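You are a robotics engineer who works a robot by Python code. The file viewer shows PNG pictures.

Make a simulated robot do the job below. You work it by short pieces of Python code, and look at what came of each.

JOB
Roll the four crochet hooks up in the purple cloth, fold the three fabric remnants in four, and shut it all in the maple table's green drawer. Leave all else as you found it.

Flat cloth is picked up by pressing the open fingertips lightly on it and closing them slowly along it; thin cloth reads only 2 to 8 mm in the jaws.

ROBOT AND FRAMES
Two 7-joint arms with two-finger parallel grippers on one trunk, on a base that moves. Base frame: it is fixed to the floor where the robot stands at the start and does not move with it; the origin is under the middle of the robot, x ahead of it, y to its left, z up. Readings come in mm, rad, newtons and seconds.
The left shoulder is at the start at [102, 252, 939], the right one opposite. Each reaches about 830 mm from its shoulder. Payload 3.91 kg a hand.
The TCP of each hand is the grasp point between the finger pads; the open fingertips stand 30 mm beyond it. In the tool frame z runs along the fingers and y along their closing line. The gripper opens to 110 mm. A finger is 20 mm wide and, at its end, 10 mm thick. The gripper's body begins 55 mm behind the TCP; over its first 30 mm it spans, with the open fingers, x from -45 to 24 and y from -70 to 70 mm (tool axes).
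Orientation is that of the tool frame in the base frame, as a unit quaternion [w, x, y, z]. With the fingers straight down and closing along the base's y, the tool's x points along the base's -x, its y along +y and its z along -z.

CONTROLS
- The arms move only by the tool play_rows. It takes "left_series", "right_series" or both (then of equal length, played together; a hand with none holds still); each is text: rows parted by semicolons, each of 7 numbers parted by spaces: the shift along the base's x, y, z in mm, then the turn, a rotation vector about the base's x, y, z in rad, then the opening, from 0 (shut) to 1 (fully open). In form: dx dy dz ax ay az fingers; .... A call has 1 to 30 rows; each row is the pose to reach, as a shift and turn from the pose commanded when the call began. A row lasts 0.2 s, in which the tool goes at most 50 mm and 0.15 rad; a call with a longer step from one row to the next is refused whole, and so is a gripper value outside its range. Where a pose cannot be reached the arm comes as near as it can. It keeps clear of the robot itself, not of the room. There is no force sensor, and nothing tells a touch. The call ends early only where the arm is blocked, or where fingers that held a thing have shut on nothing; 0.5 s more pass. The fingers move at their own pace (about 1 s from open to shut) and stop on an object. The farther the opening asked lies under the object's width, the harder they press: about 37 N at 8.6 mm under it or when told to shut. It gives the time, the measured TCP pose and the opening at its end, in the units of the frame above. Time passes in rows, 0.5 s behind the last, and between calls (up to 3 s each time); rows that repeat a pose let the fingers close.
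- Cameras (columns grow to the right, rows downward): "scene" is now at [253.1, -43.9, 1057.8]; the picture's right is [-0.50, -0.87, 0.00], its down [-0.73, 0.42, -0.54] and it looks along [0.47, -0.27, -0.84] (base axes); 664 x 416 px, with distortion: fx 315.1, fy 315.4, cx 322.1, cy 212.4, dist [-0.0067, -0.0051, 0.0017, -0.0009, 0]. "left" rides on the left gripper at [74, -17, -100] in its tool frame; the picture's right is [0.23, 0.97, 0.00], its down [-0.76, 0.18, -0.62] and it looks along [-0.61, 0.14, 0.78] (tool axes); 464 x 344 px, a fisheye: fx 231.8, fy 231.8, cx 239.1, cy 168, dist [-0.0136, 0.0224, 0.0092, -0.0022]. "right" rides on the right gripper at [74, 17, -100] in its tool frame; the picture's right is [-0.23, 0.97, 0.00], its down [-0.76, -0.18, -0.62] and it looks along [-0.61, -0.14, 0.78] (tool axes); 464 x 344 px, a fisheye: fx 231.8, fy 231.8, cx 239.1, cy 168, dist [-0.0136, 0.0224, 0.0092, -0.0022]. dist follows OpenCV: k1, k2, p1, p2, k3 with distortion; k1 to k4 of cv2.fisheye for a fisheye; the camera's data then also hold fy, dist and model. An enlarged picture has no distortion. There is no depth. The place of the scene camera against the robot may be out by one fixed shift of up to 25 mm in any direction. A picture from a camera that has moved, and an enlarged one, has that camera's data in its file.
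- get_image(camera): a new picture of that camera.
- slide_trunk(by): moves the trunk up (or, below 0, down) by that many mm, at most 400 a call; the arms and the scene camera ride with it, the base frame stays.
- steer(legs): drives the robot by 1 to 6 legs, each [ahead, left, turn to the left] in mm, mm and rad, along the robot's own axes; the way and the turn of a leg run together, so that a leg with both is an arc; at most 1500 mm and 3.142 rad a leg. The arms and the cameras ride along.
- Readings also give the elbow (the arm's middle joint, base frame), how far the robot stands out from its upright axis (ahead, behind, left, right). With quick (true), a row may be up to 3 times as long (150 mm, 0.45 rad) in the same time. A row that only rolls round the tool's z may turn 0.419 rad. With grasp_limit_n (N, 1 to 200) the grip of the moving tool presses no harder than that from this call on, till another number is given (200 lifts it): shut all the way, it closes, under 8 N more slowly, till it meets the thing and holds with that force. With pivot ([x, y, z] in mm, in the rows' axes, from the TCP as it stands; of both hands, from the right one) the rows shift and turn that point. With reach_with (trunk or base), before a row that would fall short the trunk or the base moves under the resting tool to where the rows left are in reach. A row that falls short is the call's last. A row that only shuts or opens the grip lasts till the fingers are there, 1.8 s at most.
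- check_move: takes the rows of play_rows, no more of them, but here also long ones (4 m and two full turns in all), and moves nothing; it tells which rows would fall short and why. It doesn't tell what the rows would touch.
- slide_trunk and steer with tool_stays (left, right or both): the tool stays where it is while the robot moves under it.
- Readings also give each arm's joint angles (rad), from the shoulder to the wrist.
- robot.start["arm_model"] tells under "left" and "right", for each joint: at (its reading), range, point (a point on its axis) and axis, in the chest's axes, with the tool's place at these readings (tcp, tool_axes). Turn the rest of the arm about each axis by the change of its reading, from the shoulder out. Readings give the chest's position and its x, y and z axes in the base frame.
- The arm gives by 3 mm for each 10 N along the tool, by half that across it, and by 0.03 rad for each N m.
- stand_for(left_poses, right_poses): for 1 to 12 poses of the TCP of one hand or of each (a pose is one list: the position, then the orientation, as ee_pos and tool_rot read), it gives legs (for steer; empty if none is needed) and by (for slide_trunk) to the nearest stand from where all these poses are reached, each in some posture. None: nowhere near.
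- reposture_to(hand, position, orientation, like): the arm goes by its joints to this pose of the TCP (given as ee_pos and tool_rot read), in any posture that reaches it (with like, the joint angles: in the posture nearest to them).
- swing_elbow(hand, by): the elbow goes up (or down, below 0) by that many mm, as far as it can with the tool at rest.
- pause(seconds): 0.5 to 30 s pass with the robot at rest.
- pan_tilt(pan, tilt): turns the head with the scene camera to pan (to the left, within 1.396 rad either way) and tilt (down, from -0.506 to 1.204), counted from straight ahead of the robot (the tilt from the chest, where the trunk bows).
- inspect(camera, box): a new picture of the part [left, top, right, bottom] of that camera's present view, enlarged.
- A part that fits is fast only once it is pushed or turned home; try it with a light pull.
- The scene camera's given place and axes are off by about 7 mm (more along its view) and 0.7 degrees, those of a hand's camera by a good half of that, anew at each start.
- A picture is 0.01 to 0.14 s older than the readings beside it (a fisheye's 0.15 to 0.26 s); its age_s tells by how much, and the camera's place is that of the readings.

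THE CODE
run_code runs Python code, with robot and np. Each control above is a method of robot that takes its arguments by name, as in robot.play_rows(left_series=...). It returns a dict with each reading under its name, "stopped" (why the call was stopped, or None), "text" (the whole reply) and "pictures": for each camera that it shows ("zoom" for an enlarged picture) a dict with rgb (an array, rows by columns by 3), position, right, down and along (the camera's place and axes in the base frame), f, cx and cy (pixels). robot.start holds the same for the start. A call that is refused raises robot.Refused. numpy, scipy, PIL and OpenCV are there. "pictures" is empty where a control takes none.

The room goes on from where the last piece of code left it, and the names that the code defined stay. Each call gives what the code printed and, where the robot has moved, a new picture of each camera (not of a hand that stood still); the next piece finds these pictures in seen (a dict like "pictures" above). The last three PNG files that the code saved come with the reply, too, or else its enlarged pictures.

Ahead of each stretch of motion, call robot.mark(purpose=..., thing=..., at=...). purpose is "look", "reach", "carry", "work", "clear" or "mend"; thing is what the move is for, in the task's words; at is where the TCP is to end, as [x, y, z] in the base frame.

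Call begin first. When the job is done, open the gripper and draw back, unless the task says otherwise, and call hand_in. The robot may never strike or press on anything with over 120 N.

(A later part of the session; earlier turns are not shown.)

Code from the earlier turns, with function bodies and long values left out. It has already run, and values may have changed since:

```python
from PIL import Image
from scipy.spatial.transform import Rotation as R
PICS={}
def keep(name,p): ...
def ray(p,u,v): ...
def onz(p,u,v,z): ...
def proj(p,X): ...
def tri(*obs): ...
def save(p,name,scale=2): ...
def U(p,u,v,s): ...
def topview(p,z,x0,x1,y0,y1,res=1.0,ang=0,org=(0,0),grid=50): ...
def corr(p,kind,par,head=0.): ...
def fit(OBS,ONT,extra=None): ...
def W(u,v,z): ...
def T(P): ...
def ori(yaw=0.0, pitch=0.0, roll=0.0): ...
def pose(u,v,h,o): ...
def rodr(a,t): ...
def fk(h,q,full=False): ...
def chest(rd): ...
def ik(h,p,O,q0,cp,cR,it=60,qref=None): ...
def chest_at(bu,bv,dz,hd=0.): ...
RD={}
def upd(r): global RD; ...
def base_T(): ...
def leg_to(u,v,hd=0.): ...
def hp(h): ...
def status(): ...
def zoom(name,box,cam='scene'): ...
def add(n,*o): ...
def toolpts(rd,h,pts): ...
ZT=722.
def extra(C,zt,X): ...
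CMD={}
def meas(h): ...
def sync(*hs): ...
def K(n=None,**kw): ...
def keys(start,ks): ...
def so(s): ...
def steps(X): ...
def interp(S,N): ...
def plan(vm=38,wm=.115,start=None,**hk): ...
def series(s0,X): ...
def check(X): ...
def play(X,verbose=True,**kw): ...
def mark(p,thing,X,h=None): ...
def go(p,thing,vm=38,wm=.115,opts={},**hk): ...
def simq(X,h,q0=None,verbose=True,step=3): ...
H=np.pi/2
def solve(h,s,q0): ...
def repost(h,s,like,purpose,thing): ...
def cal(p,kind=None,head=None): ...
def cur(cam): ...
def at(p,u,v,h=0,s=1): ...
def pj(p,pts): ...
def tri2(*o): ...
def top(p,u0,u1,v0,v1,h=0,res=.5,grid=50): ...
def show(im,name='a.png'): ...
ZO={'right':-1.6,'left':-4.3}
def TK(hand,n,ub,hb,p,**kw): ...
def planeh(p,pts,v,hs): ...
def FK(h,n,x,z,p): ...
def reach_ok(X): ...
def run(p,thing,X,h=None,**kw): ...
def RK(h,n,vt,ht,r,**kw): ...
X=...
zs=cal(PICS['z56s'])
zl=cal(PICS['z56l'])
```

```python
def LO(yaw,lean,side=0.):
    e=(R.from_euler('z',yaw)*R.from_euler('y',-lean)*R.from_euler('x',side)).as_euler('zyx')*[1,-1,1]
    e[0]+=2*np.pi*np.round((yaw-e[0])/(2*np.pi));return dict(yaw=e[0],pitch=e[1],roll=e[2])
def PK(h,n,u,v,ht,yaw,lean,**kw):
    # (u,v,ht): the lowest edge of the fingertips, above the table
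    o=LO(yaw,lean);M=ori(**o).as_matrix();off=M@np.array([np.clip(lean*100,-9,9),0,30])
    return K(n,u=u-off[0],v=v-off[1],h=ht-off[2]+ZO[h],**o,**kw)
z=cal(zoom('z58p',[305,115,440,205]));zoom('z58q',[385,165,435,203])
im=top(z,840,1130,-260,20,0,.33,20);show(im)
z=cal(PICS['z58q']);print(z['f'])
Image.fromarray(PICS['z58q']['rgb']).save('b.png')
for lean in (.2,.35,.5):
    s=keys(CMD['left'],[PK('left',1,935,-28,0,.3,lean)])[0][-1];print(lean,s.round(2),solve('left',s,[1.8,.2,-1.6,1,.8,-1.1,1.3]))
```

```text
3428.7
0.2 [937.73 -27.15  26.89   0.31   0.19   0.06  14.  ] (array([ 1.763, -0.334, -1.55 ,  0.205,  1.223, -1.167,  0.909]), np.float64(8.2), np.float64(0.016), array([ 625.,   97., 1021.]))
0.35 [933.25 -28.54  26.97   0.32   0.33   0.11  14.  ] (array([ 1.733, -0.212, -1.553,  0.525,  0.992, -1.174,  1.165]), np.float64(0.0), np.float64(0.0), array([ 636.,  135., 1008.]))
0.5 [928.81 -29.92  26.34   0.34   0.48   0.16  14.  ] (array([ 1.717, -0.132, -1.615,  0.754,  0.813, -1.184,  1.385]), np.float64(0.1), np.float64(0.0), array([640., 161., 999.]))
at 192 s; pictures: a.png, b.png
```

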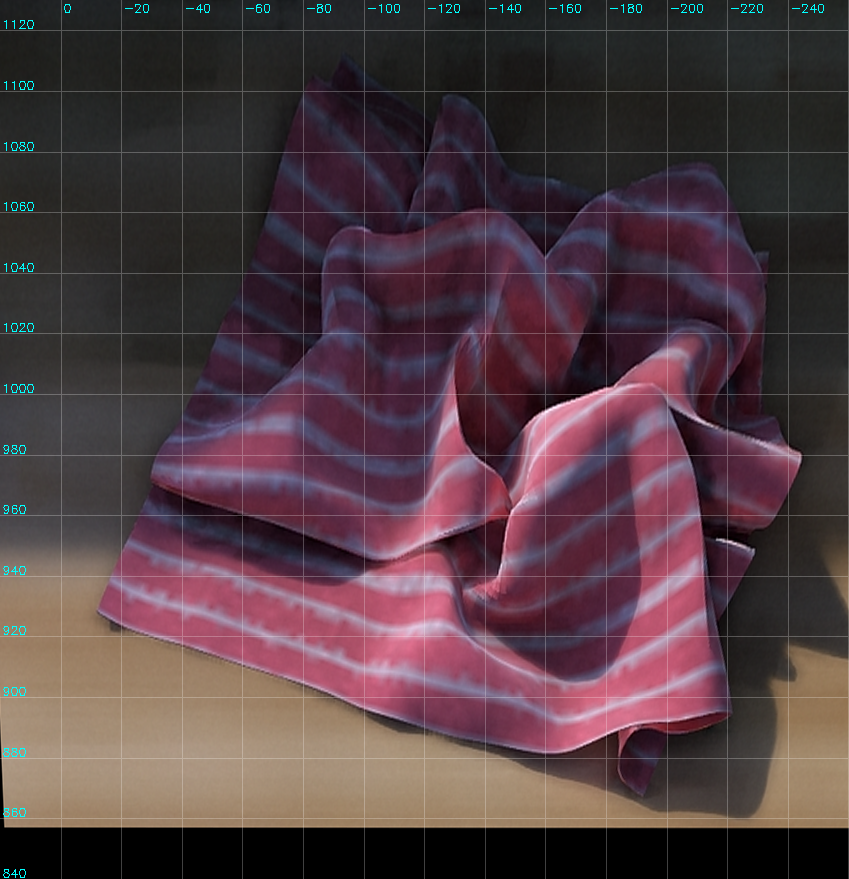

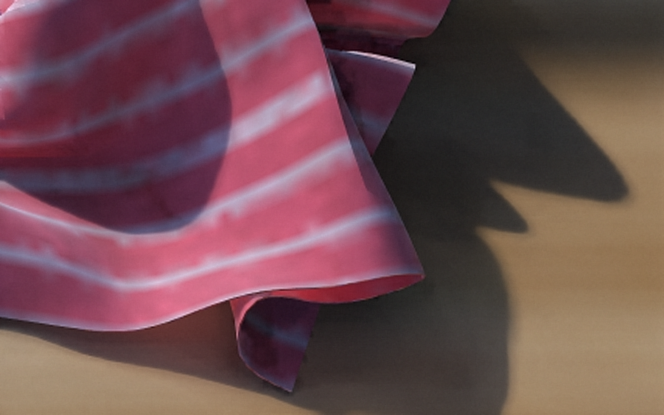

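```python
X=plan(left=[K(7,u=790,v=200,h=150,roll=0,pitch=.15,yaw=.1),PK('left',7,927,-22,22,.3,.45,g=26)],right=[K(7,u=740,v=-200,h=110,yaw=.35,pitch=.3,g=25),PK('right',7,838,-190,22,0,.7,g=32)])
run('reach','pink fabric remnant',X)
zoom('z59r',[130,0,350,200],'right');zoom('z59l',[130,0,350,200],'left')
```

```text
left n 14 cmd [922.3 -23.5  48.6] err [-0.6 -0.5  0.2] [ 0.002 -0.004  0.006] w 26.4 q [ 1.83 -0.09 -1.77  0.85  1.04 -1.19  1.43]
right n 14 cmd [ 825.6 -190.    49.1] err [ 0.1  0.7 -0.9] [ 0.005 -0.004 -0.007] w 31.0 q [ 1.4   0.69 -1.35  1.88  0.36 -1.27  1.27]
at 196 s; pictures: scene, right, left, 301_zoom.png, 302_zoom.png
```

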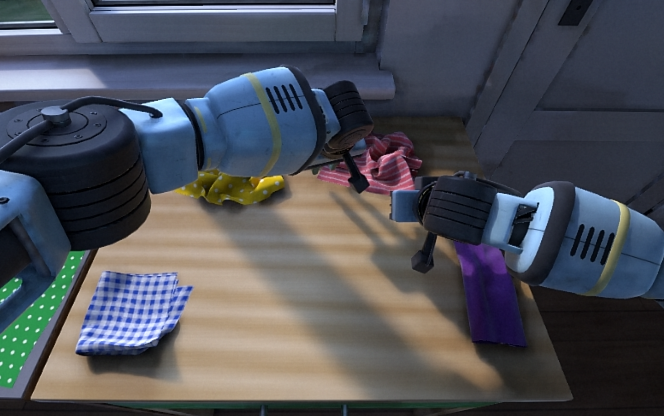

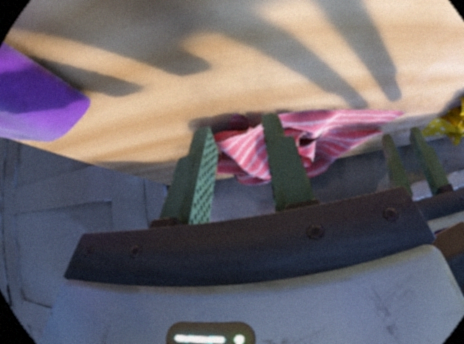

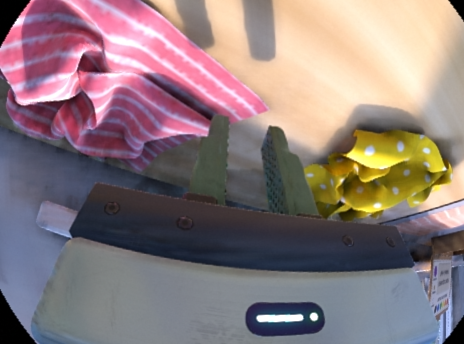

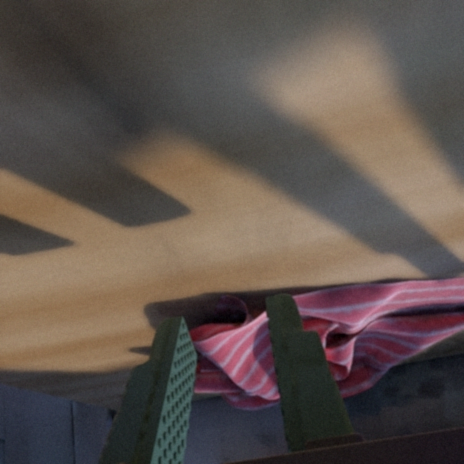

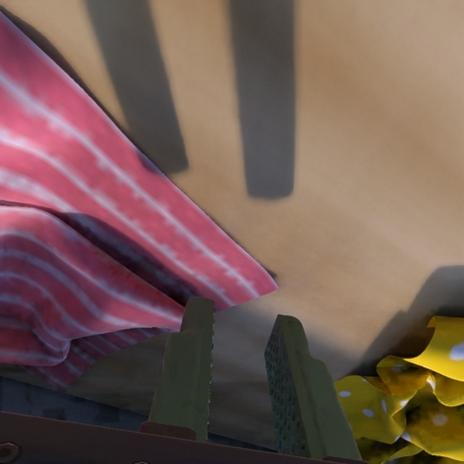

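```python
zoom('z60r',[200,100,280,160],'right')
zl=cal(PICS['z59l']);zr=cal(PICS['z59r']);zq=cal(PICS['z58q'])
print('L corner',at(zl,278,288,-4),at(zl,278,288,-1),'edge',at(zl,168,175,-4),at(zl,222,308,-4),'shadow',at(zl,247,196,-4),at(zl,293,195,-4))
print(T(toolpts(RD,'left',[[10,13,30],[10,-13,30]]))-[0,0,ZT])
```

```text
L corner [929.6  -5.   -4. ] [926.8  -6.9  -1. ] edge [906.  -65.9  -4. ] [957.2 -18.9  -4. ] shadow [898.4 -40.2  -4. ] [889.7 -27.5  -4. ]
[[921.538 -10.213  17.501]
 [929.286 -35.032  17.357]]
at 196 s; pictures: 304_zoom.png
```

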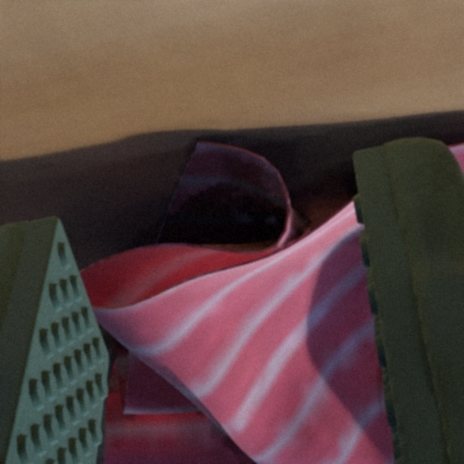

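```python
z=cal(PICS['z60r'])
print('tip',tri2((z,197,143),(zq,292,391)),'curl',tri2((z,290,205),(zq,236,335)),'curl top',tri2((z,275,248),(zq,255,300)),'fold',tri2((z,85,305),(zq,423,277)),'top edge',tri2((z,240,270),(zq,280,293)))
print(at(z,197,143,-1),at(zq,292,391,-1))
```

```text
tip (array([ 866.8, -192.9,    1. ]), array([0.8, 0.8])) curl (array([ 873.7, -182.5,    8.9]), array([1.2, 1.2])) curl top (array([ 878.9, -185.9,   12.5]), array([1.1, 1.1])) fold (array([ 882.4, -215.3,   14.4]), array([0.2, 0.2])) top edge (array([ 879.1, -190.6,   14.5]), array([1.6, 1.6]))
[ 871.5 -194.4   -1. ] [ 868.1 -192.8   -1. ]
at 196 s; pictures: none, as the robot has not moved
```

```python
X=plan(left=[PK('left',3,931,-27,8,.3,.42),PK('left',3,932,-28,-3.2,.3,.42)],right=[PK('right',3,852,-189.5,7,0,.33,g=30),PK('right',3,863.5,-189.5,-1,0,.15)])
run('reach','pink fabric remnant',X)
zoom('z61r',[180,80,300,200],'right');zoom('z61l',[180,80,300,200],'left')
```

```text
left n 6 cmd [928.2 -29.2  23.6] err [-0.7 -0.1  3.8] [0.003 0.004 0.007] w 26.4 q [ 1.78 -0.17 -1.75  0.67  1.05 -1.14  1.33]
right n 6 cmd [ 867.9 -189.5   28.4] err [-1.   0.3  0.5] [ 0.006  0.    -0.003] w 31.0 q [ 1.57  0.47 -1.29  1.34  1.02 -1.41  0.83]
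at 197 s; pictures: scene, right, left, 307_zoom.png, 308_zoom.png
```

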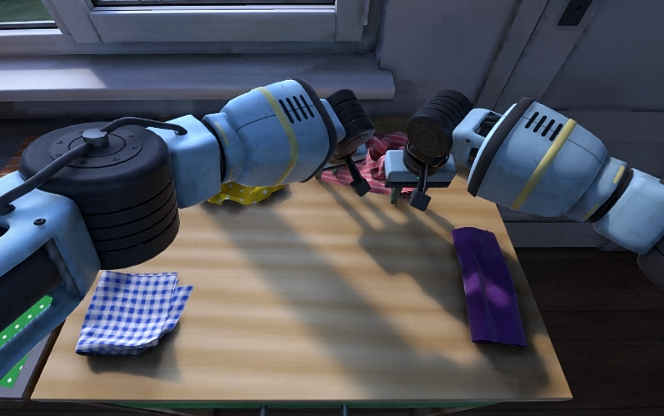

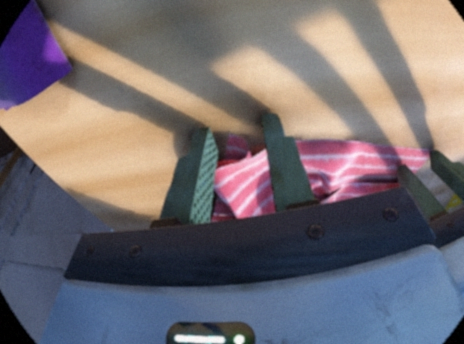

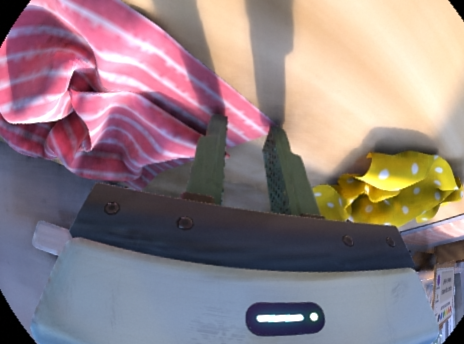

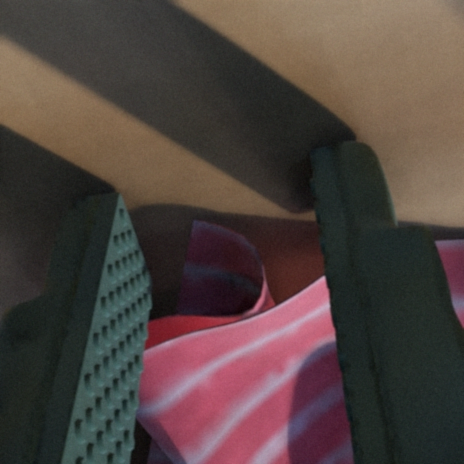

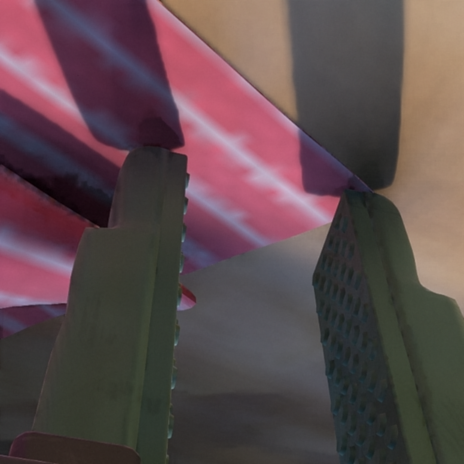

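```python
X=plan(left=[K(4,g=8,dh=1,du=1.5,dv=-5),K(1,g=0)],right=[K(4,g=8,dv=1),K(1,g=0)])
run('reach','pink fabric remnant',X,grasp_limit_n=12)
if min(RD['left_grip_width'],RD['right_grip_width'])>.5:
    X=plan(left=[K(4,u=895,v=-22,h=75)],right=[K(4,u=835,v=-200,h=70)])
    run('work','pink fabric remnant',X)
zoom('z62r',[130,20,350,220],'right');zoom('z62l',[130,20,350,220],'left')
```

```text
left n 5 cmd [929.7 -34.2  24.6] err [ 0.2 -0.9  2.5] [ 0.001 -0.     0.005] w 1.8 q [ 1.78 -0.2  -1.74  0.61  1.06 -1.13  1.3 ]
right n 5 cmd [ 867.9 -188.5   28.4] err [0.3 0.3 0.4] [ 0.006 -0.004 -0.004] w 1.6 q [ 1.57  0.47 -1.29  1.33  1.02 -1.41  0.83]
left n 4 cmd [895. -22.  75.] err [-0.2 -0.1  0.3] [ 0.002 -0.001  0.003] w 1.8 q [ 1.89  0.   -1.75  1.09  1.05 -1.29  1.52]
right n 4 cmd [ 835. -200.   70.] err [-0.1 -0.5 -0.8] [ 0.006 -0.002 -0.004] w 1.6 q [ 1.58  0.58 -1.25  1.58  1.04 -1.52  0.92]
at 201 s; pictures: scene, right, left, 314_zoom.png, 315_zoom.png
```

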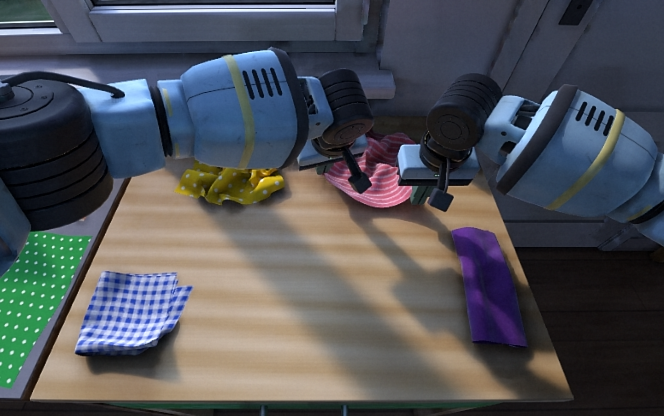

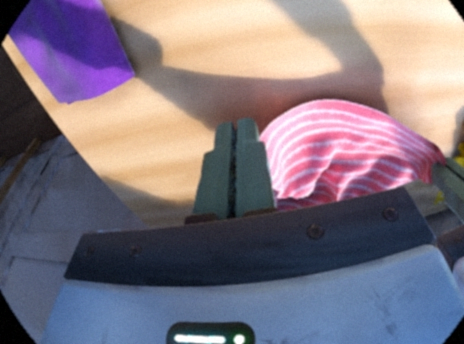

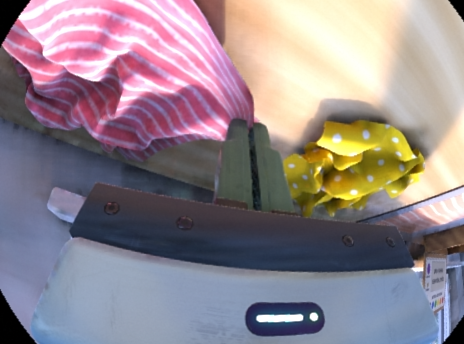

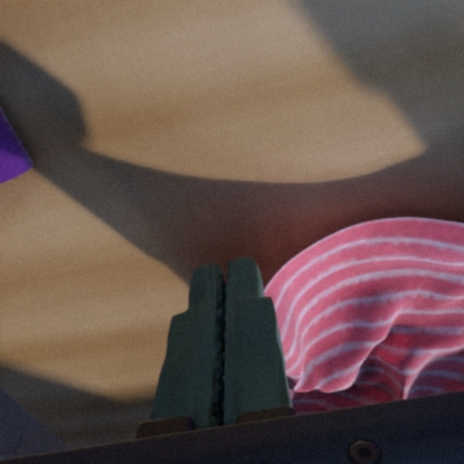

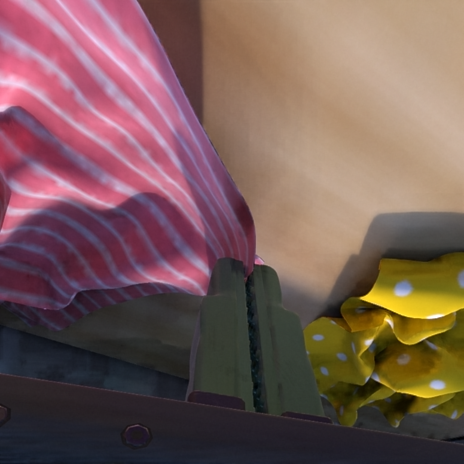

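```python
X=plan(left=[K(4,u=855,v=15,h=190,yaw=.15,pitch=.5,roll=0),K(5,u=830,v=45,h=330,yaw=0,pitch=.6,roll=-.15)],right=[K(4,u=835,v=-182,h=190,pitch=.35),K(5,u=830,v=-165,h=332,pitch=.6,roll=.15)])
run('work','pink fabric remnant',X)
zoom('z63s',[180,40,480,260])
```

```text
left n 9 cmd [830.  45. 330.] err [-0.9  0.3 -0.2] [0.003 0.002 0.001] w 1.8 q [ 2.26  0.48 -1.51  1.86  1.2  -1.42  1.45]
right n 9 cmd [ 830. -165.  332.] err [-0.4 -0.3 -0.5] [-0.001  0.003 -0.007] w 1.6 q [ 1.88  0.63 -1.03  1.96  1.04 -1.68  1.18]
at 205 s; pictures: scene, right, left, 319_zoom.png
```

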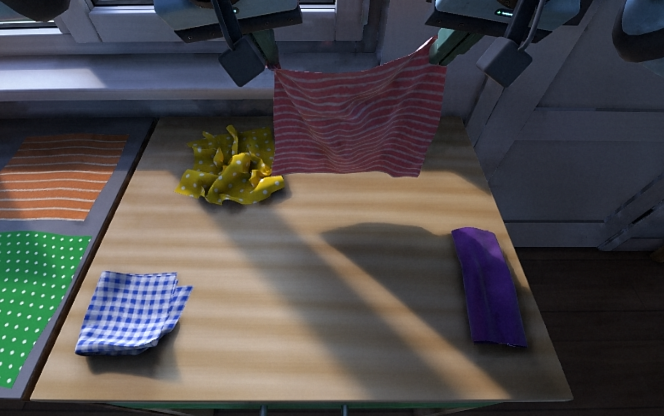

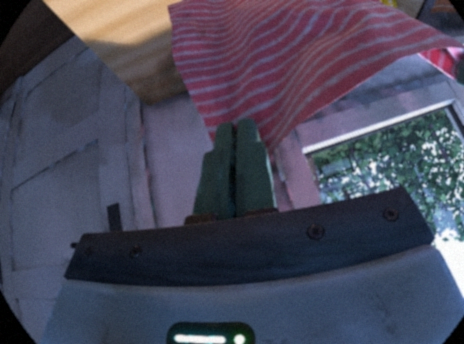

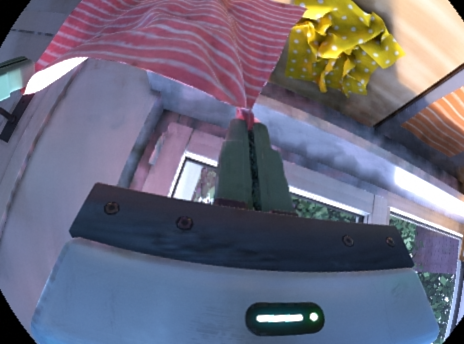

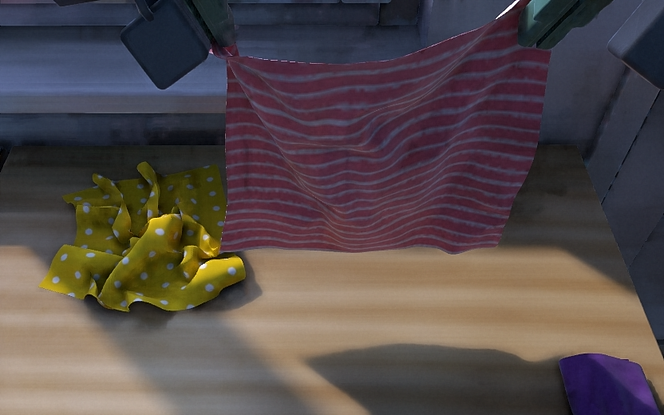

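```python
def onu(p,a,b,u):
    o,d=ray(p,a,b);o=T(o);d=T(d);P=o+(u-o[0])/d[0]*d;P[2]-=ZT;return P.round(1)
z=cal(PICS['z63s']);pr=cal(seen['right'],'r');pl=cal(seen['left'],'l')
for n,p in dict(BL=(220,251),BR=(497,247),TL=(228,56),mid=(360,62),TR=(520,5),TR2=(550,50)).items(): print(n,onu(z,*p,847))
print(tri2((z,497,247),(pr,168,5)),tri2((z,220,251),(pl,307,8)))
```

```text
BL [847.   62.4 104.6]
BR [ 847.  -185.6  109.5]
TL [847.   32.5 288.5]
mid [847.  -53.1 284.3]
TR [ 847.  -147.3  320.5]
TR2 [ 847.  -174.3  292.3]
(array([ 865.1, -195.1,   89.2]), array([1.5, 1.5])) (array([872.2,  70.1,  77. ]), array([1.6, 1.6]))
at 205 s; pictures: none, as the robot has not moved
```

```python
def GK(h,n,ut,vt,ht,yaw,p,r,**kw):
    off=ori(yaw,p,r).as_matrix()@np.array([0,0,30.]);return K(n,u=ut-off[0],v=vt-off[1],h=ht-off[2]+ZO[h],yaw=yaw,pitch=p,roll=r,**kw)
path=[(3,838,236,.58),(3,770,180,.52),(3,680,106,.4),(3,612,42,.27),(2,582,8,.2)]
ks={}
for h,v,s in(('left',52,1),('right',-162,-1)):
    ks[h]=[GK(h,n,u,v,ht,0,p,-s*.15) for n,u,ht,p in path]+[K(1),K(1,g=13),GK(h,3,576,v+s*30,6.5,0,.12,-s*.1),GK(h,3,590,v+s*45,60,0,.1,-s*.1),GK(h,3,640,v+s*85,110,0,.1,-s*.1)]
X=plan(**ks)
run('work','pink fabric remnant',X)
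z=cal(zoom('z64s',[200,190,470,385]));show(top(z,530,880,-240,130,0,.4,20))
```

```text
left n 25 cmd [637.  140.  135.4] err [-0.3 -0.5  0.1] [-0.001 -0.001 -0.002] w 12.8 q [ 2.    0.84 -1.75  2.36  1.28 -1.34  1.56]
right n 25 cmd [ 637.  -250.   138.1] err [ 0.5 -0.8 -0. ] [ 0.003 -0.002 -0.002] w 12.6 q [ 1.49  1.08 -1.17  2.4   1.24 -1.56  1.25]
at 211 s; pictures: scene, right, left, a.png
```

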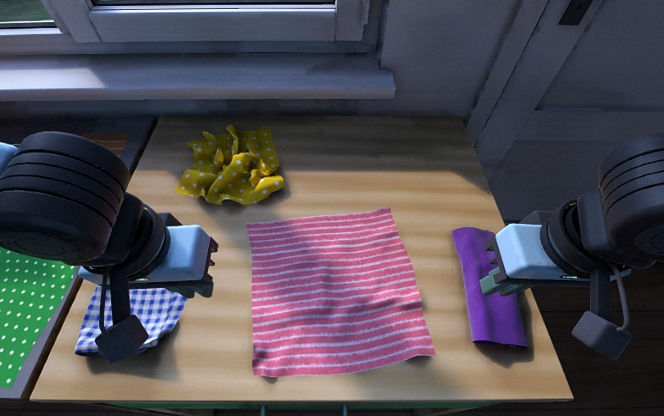

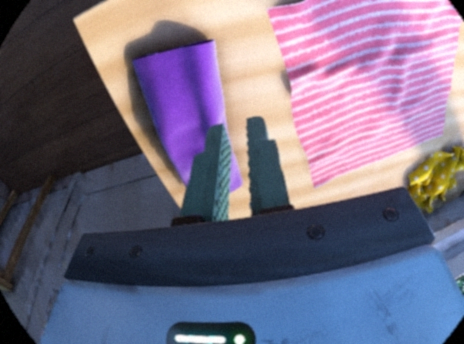

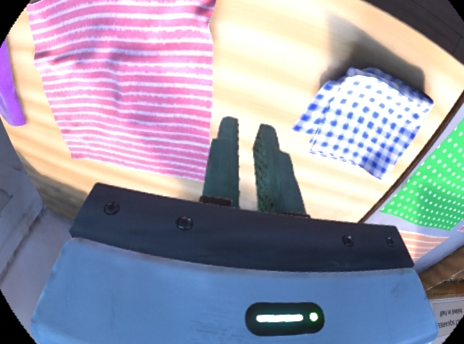

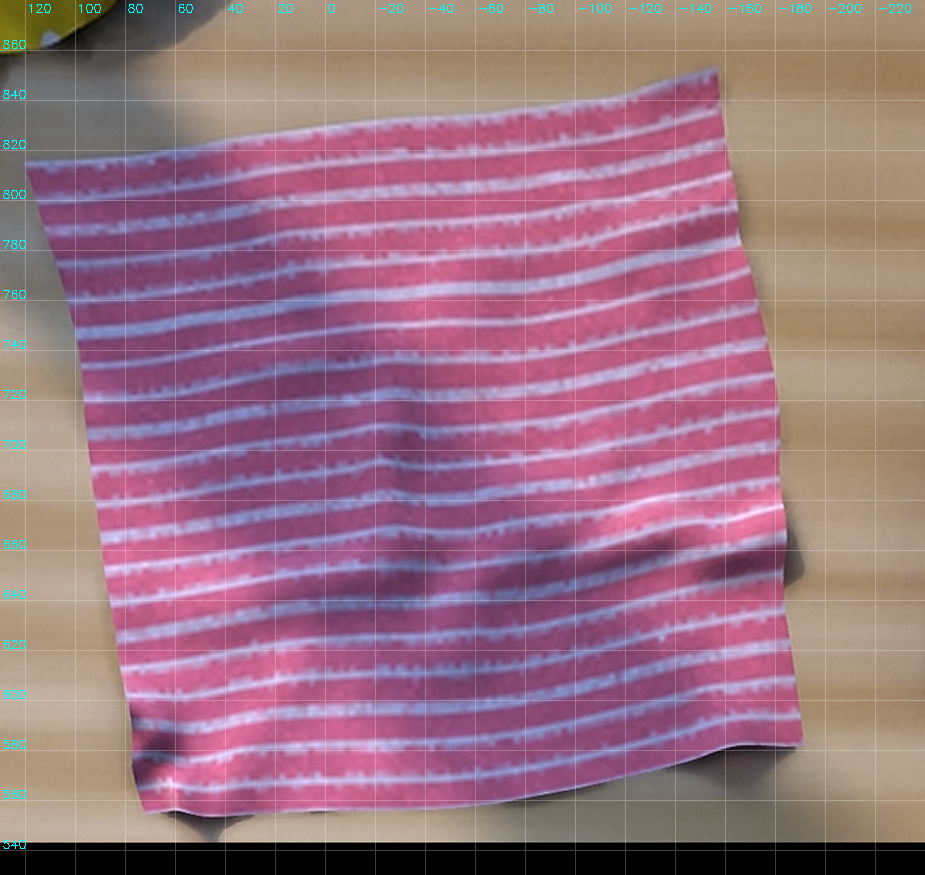

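```python
X=plan(left=[K(5,u=590,v=-20,h=95,yaw=.1,pitch=0,roll=0,g=34),K(3,u=583,v=-54,h=38,yaw=.146),K(2,h=22.8)],right=[K(5,u=790,v=-75,h=100,yaw=.1,pitch=0,roll=0,g=34),K(3,u=810,v=-22.5,h=41,yaw=.146),K(2,h=25.3)])
run('reach','pink fabric remnant',X)
a=top(cur('left'),530,880,-240,130,-3.5,.6,20);b=top(cur('right'),530,880,-240,130,-1,.6,20);show(np.hstack([a,b]))
```

```text
left n 12 cmd [583.  -54.   22.8] err [-0.5 -0.1  3.4] [-0.003  0.005  0.004] w 33.8 q [ 1.77  0.1  -1.86  1.91  1.17 -1.39  2.03]
right n 12 cmd [810.  -22.5  25.3] err [0.2 0.4 3.1] [ 0.003  0.007 -0.004] w 33.6 q [ 1.62  0.11 -1.4   1.2   1.11 -1.51  0.92]
at 214 s; pictures: scene, right, left, a.png
```

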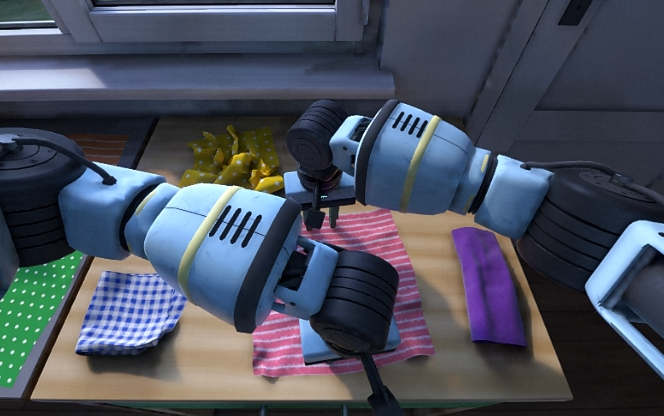

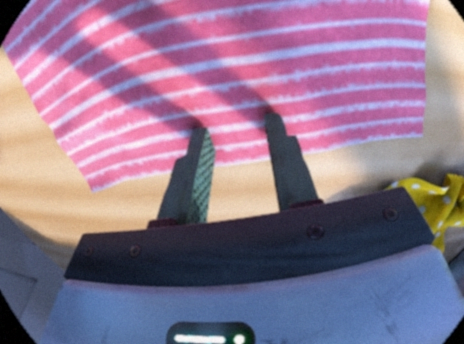

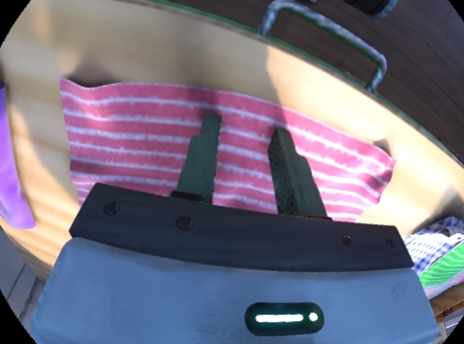

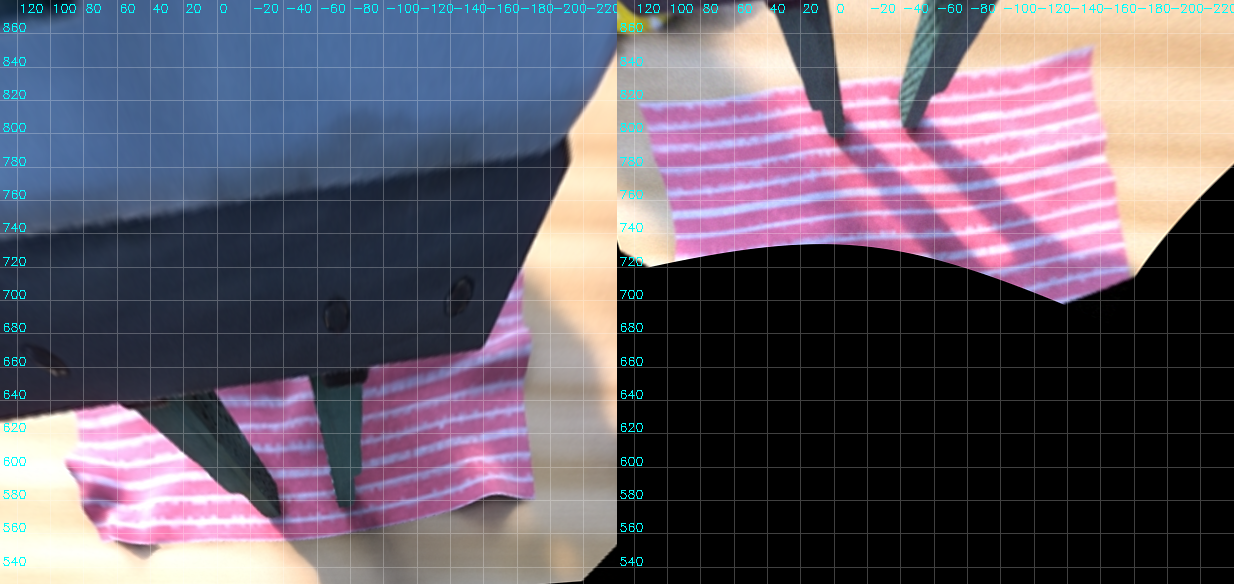

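```python
X=plan(right=[K(5,g=8),K(1,g=0)],left=[K(5,g=8),K(1,g=0)])
run('reach','pink fabric remnant',X,grasp_limit_n=12)
if min(RD['left_grip_width'],RD['right_grip_width'])>1.0:
    X=plan(right=[K(3,h=92,u=809.5,v=-30,yaw=.13),K(4,h=170,u=800,v=-100,yaw=0)],left=[K(3,h=89.5,u=581,v=-59,yaw=.13),K(4,h=167.5,u=569,v=-100,yaw=0)])
    run('work','pink fabric remnant',X)
    zoom('z65r',[100,0,380,220],'right');zoom('z65l',[100,0,380,220],'left')
```

```text
right n 6 cmd [810.  -22.5  25.3] err [0.6 0.1 3.1] [ 0.005  0.009 -0.002] w 1.8 q [ 1.62  0.11 -1.4   1.2   1.1  -1.51  0.92]
left n 6 cmd [583.  -54.   22.8] err [-0.7 -0.5  3.4] [-0.003  0.004  0.001] w 1.8 q [ 1.77  0.1  -1.86  1.91  1.17 -1.38  2.04]
right n 7 cmd [ 800. -100.  170.] err [-0.  -0.3  0.1] [-0.001  0.001 -0.004] w 1.8 q [ 1.76  0.36 -1.23  1.57  1.27 -1.79  1.13]
left n 7 cmd [ 569.  -100.   167.5] err [-0.7 -0.   0.4] [ 0.001 -0.     0.002] w 2.0 q [ 1.98 -0.04 -1.61  1.95  1.47 -1.58  1.98]
at 226 s; pictures: scene, right, left, 334_zoom.png, 335_zoom.png
```

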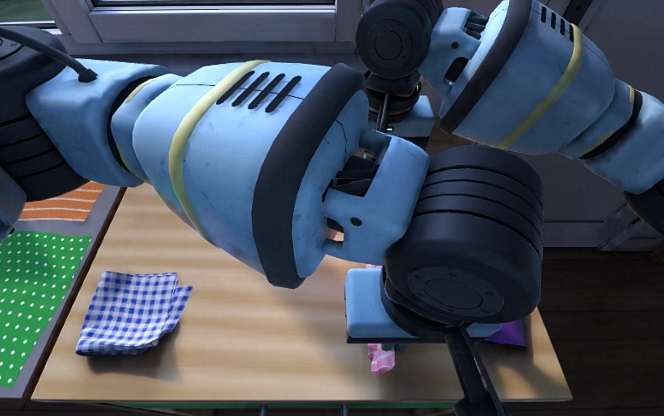

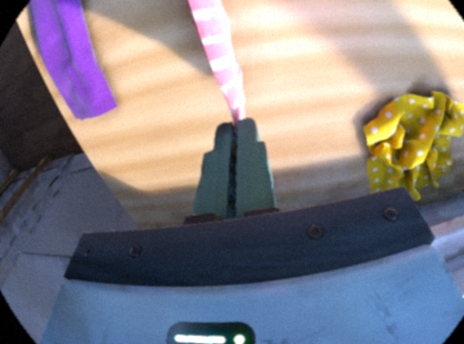

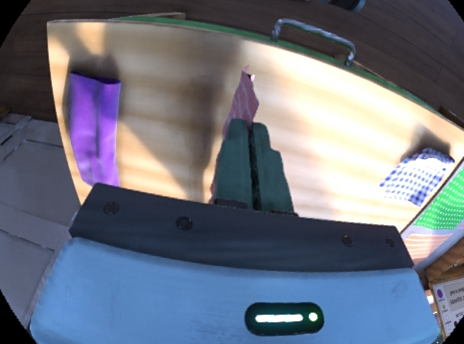

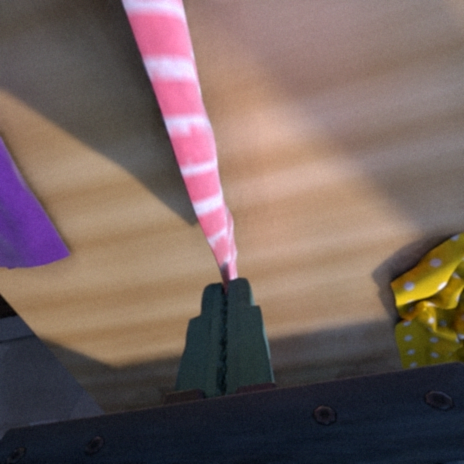

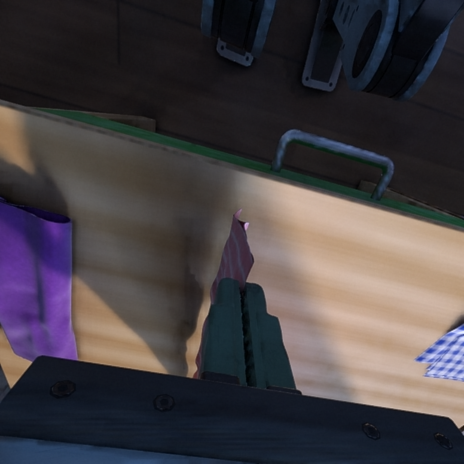

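```python
ks={}
for h,f in(('left',1),('right',.35)):
    ks[h]=[RK(h,2,-76,118,-.05*f),RK(h,3,-22,76,-.2*f),RK(h,3,24,33,-.35*f),RK(h,2,46,8,-.45*f),K(1),K(1,g=12),RK(h,2,56,7,-.35*f),RK(h,3,78,6,-.2*f),RK(h,2,80,45,-.1*f)]
X=plan(**ks)
run('work','pink fabric remnant',X)
a=top(cur('left'),520,860,-160,140,-3.5,.6,20);b=top(cur('right'),520,860,-160,140,-1,.6,20);show(np.hstack([a,b]))
```

```text
left n 19 cmd [569.   83.   70.6] err [-0.4 -0.2 -0.3] [-0.003  0.002  0.   ] w 12.0 q [ 1.84  0.61 -1.85  2.36  1.11 -1.33  1.81]
right n 19 cmd [800.   81.   73.4] err [ 0.5 -0.6 -0.5] [ 0.001  0.002 -0.005] w 12.0 q [ 1.71 -0.2  -1.4   0.92  1.12 -1.58  1.1 ]
at 230 s; pictures: scene, right, left, a.png
```

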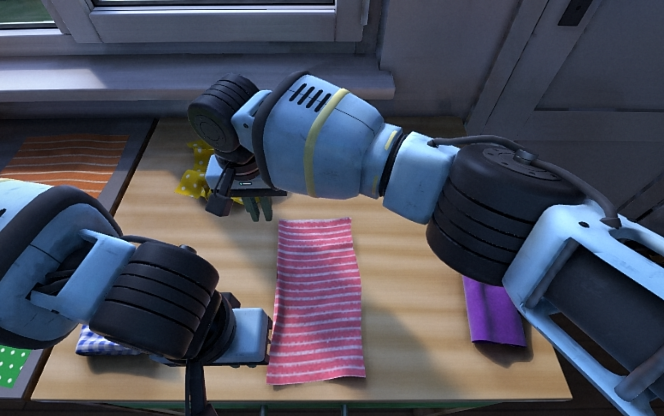

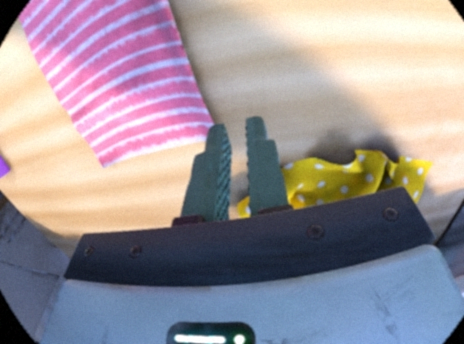

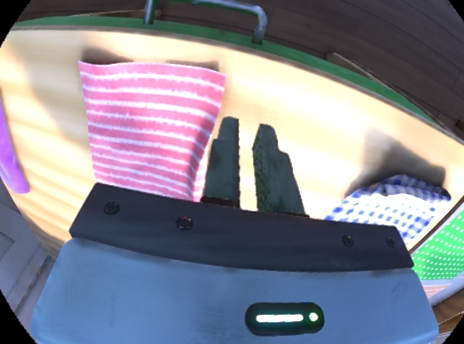

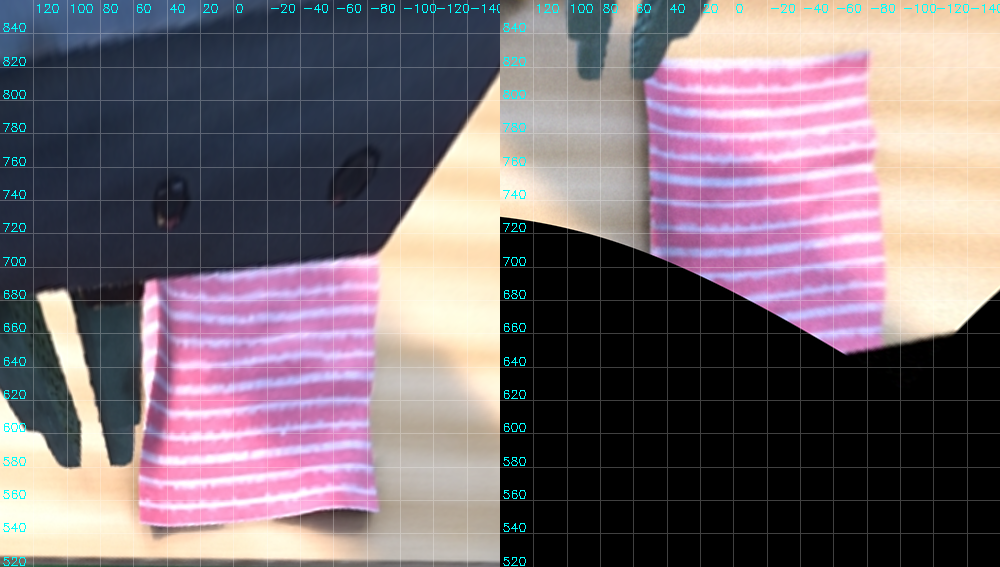

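```python
X=plan(left=[K(6,u=630,v=85,h=85,yaw=-.75,roll=0),K(6,u=682,v=40,h=60,yaw=-H+.05,g=46),K(2,u=684.5,v=36,h=36),K(2,h=22.3)],right=[K(6,u=745,v=-60,h=100,yaw=.75,roll=0),K(6,u=692,v=-73,h=63,yaw=H+.05,g=46),K(2,u=690,v=-70,h=39),K(2,h=25)])
run('reach','pink fabric remnant',X)
a=top(cur('left'),520,860,-160,140,-3.5,.6,20);b=top(cur('right'),520,860,-160,140,-1,.6,20);show(np.hstack([a,b]))
```

```text
left n 18 cmd [684.5  36.   22.3] err [-1.1 -1.1  3.9] [-0.     0.006 -0.001] w 44.8 q [ 1.94  0.33 -1.96  1.83  1.32 -1.18  0.05]
right n 18 cmd [690. -70.  25.] err [ 0.3 -0.3  3.8] [0.003 0.005 0.004] w 44.2 q [ 1.64  0.39 -1.6   1.82  1.13 -1.48 -0.18]
at 234 s; pictures: scene, right, left, a.png
```

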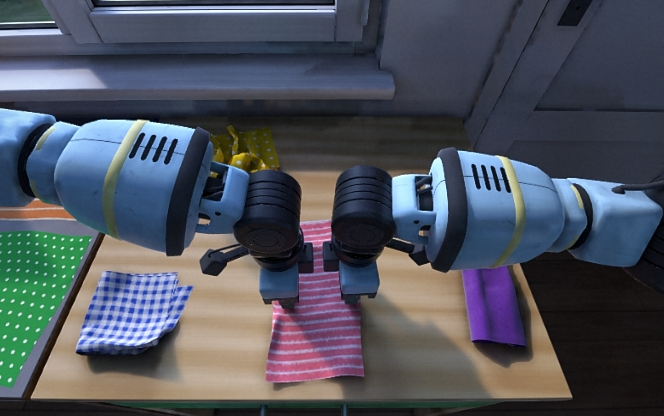

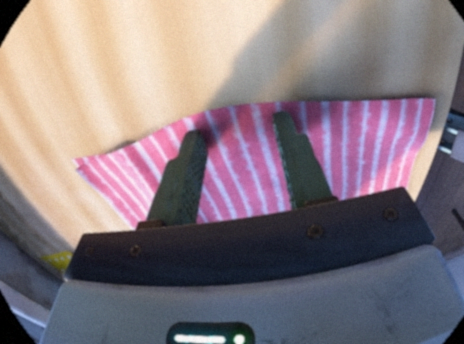

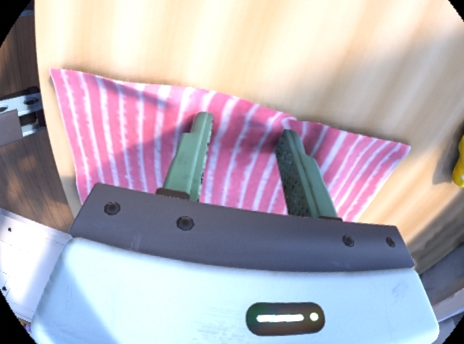

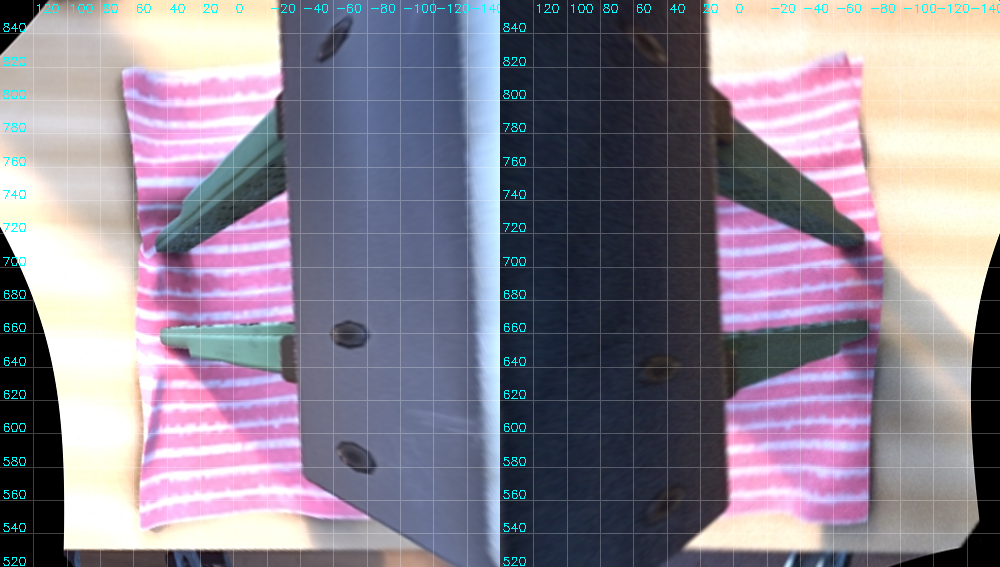

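```python
X=plan(right=[K(7,g=9),K(1,g=0)],left=[K(7,g=9),K(1,g=0)])
run('reach','pink fabric remnant',X,grasp_limit_n=14)
if min(RD['left_grip_width'],RD['right_grip_width'])>2.15:
    X=plan(right=[K(3,h=92,v=-78,u=690),K(6,h=168,u=690,v=-237,yaw=H)],left=[K(3,h=89.5,v=29,u=685),K(6,h=165.5,u=690,v=-130,yaw=-H)])
    run('work','pink fabric remnant',X)
zoom('z66r',[100,0,380,220],'right');zoom('z66l',[100,0,380,220],'left')
```

```text
right n 8 cmd [690. -70.  25.] err [-0.   1.1  3.9] [ 0.003  0.009 -0.001] w 2.6 q [ 1.64  0.39 -1.6   1.82  1.13 -1.48 -0.17]
left n 8 cmd [684.5  36.   22.3] err [ 0.1 -1.3  3.7] [-0.002  0.006 -0.001] w 2.2 q [ 1.94  0.33 -1.96  1.83  1.32 -1.19  0.04]
right n 9 cmd [ 690. -237.  168.] err [ 0.1  0.  -0.6] [ 0.002  0.002 -0.001] w 2.6 q [ 1.8   0.92 -1.38  2.15  1.42 -1.64 -0.35]
left n 9 cmd [ 690.  -130.   165.5] err [-0.5 -0.8  0.3] [-0.001  0.003  0.001] w 2.2 q [ 2.11 -0.1  -1.72  1.5   1.62 -1.42  0.01]
at 242 s; pictures: scene, right, left, 351_zoom.png, 352_zoom.png
```

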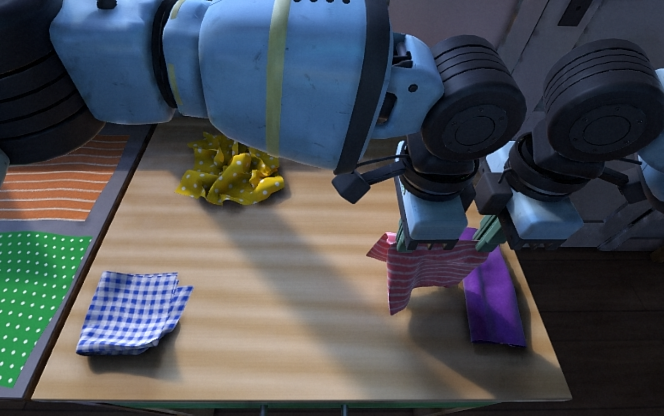

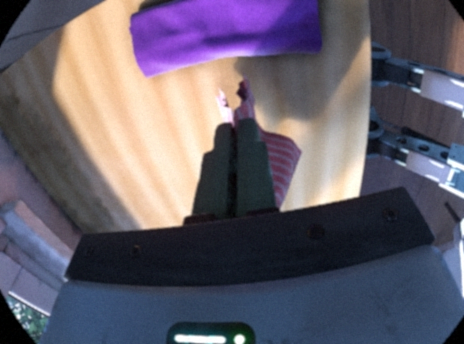

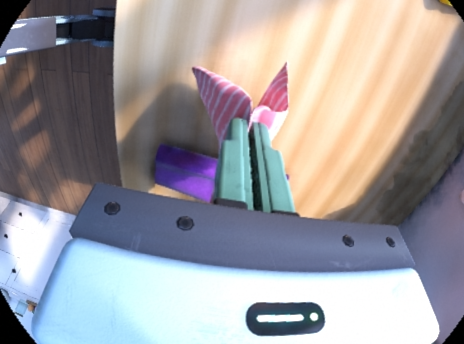

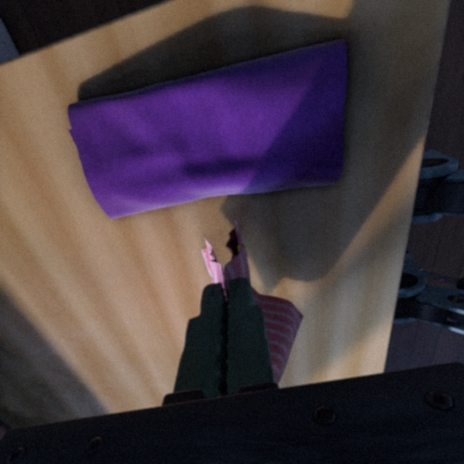

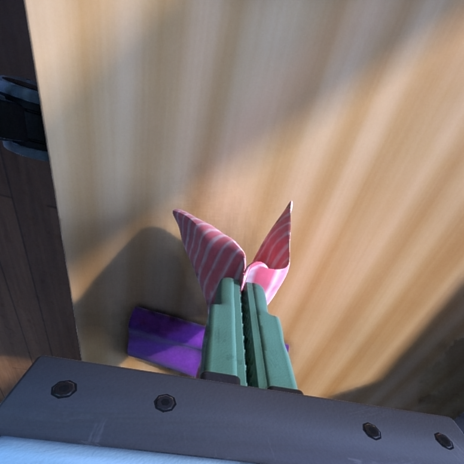

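```python
X=plan(**{h:[TK(h,6,748,132,.7)] for h in('right','left')})
run('work','pink fabric remnant',X)
pl=cal(zoom('z67l',[100,0,380,220],'left'));ps=cal(zoom('z67s',[330,170,530,330]))
```

```text
right n 6 cmd [ 728.7 -237.   153.3] err [-0.1  0.8 -0.9] [0.005 0.006 0.002] w 2.6 q [ 1.68  1.   -1.52  2.4   0.52 -1.44 -0.11]
left n 6 cmd [ 728.7 -130.   150.6] err [ 0.1 -1.1 -0.4] [-0.001  0.003 -0.005] w 2.2 q [ 2.24 -0.2  -2.    1.72  1.   -1.37  0.52]
at 245 s; pictures: scene, right, left, 356_zoom.png, 357_zoom.png
```

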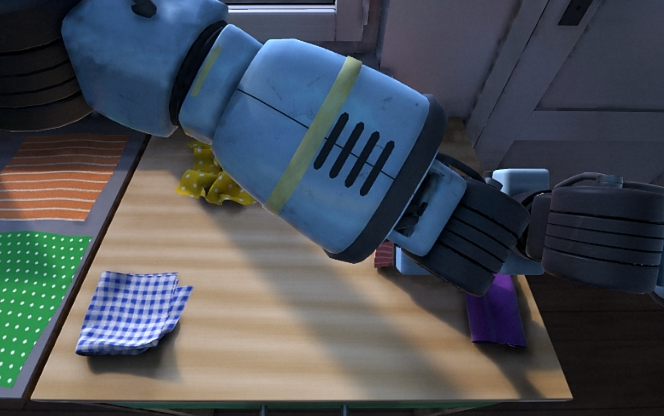

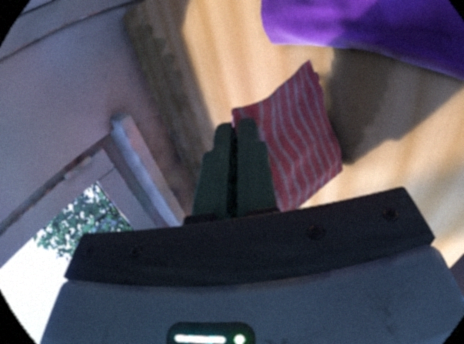

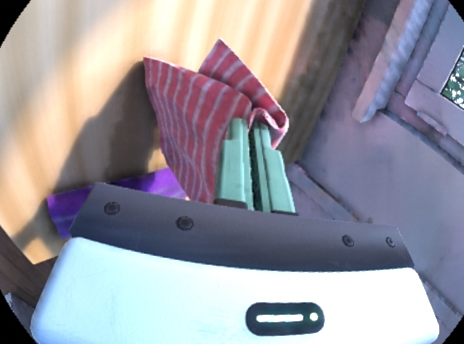

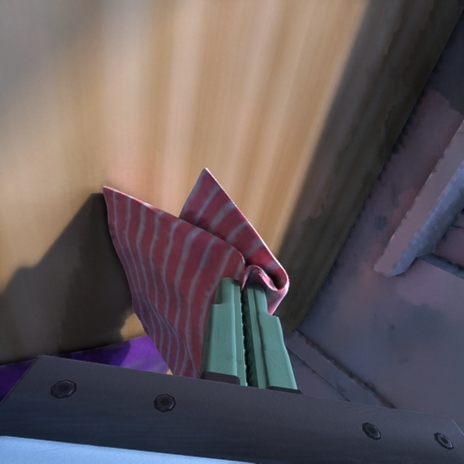

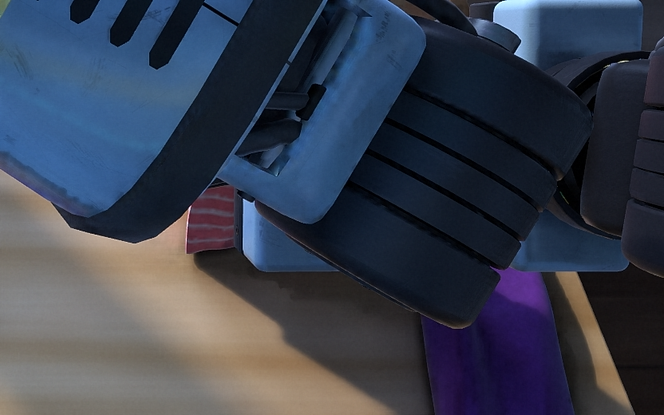

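```python
pr=cal(seen['right'],'r')
print(tri2((pl,103,187),(ps,186,251)),tri2((pl,103,187),(pr,341,165)),at(pl,103,187,0),at(pl,205,168,15),at(pr,310,62,15))
```

```text
(array([ 730.9, -117.1,  -14.6]), array([0.2, 0.2])) (array([ 728.8, -115.3,   -6.7]), array([0.5, 0.5])) [ 725.9 -113.5   -0. ] [799.5 -90.7  15. ] [ 752.1 -248.9   15. ]
at 245 s; pictures: none, as the robot has not moved
```

```python
X=plan(**{h:[TK(h,2,712,123,.7),TK(h,3,666,85,.58),TK(h,3,626,38,.38),TK(h,2,606,8,.2),K(1),K(1,g=20),TK(h,3,600,62,.15)] for h in('right','left')})
run('work','pink fabric remnant',X)
zoom('z68r',[60,0,320,220],'right');zoom('z68l',[170,0,430,220],'left')
```

```text
CHECK: right hand would fall short: row 3, 4, 5, 6, 7 (row 3: joint 4 at its end (1 is at the shoulder); short by 15.0 mm and 0.017 rad; another posture of the arm reaches the last pose; with reach_with the robot looks for a place from which the rows are in reach)
Traceback (most recent call last):
  File "code102", line 3, in <module>
    run('work','pink fabric remnant',X)
    ~~~^^^^^^^^^^^^^^^^^^^^^^^^^^^^^^^^
  File "code64", line 11, in run
    if not reach_ok(X): raise SystemExit('not played')
                        ^^^^^^^^^^^^^^^^^^^^^^^^^^^^^^
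SystemExit: not played
at 245 s; pictures: scene
```

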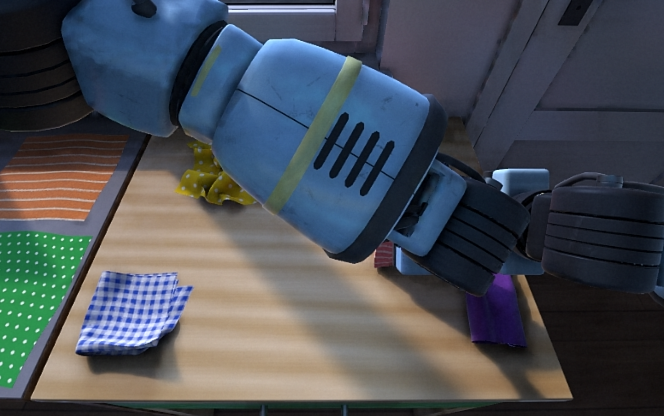

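```python
X=plan(**{h:[TK(h,2,716,122,.56),TK(h,3,670,84,.36),TK(h,3,630,38,.22),TK(h,2,610,8,.15),K(1),K(1,g=20),TK(h,3,612,62,.05)] for h in('right','left')})
run('work','pink fabric remnant',X)
zoom('z68r',[60,0,320,220],'right');zoom('z68l',[170,0,430,220],'left')
```

```text
right n 15 cmd [ 610.5 -237.    90.4] err [-0.2 -0.6 -0.7] [ 0.     0.009 -0.001] w 19.6 q [ 1.62  1.01 -1.52  2.4   1.11 -1.52 -0.17]
left n 15 cmd [ 610.5 -130.    87.7] err [-0.6 -0.1 -0.3] [-0.001  0.004 -0.005] w 20.0 q [ 2.02 -0.14 -1.87  1.72  1.42 -1.3   0.32]
at 249 s; pictures: scene, right, left, 363_zoom.png, 364_zoom.png
```

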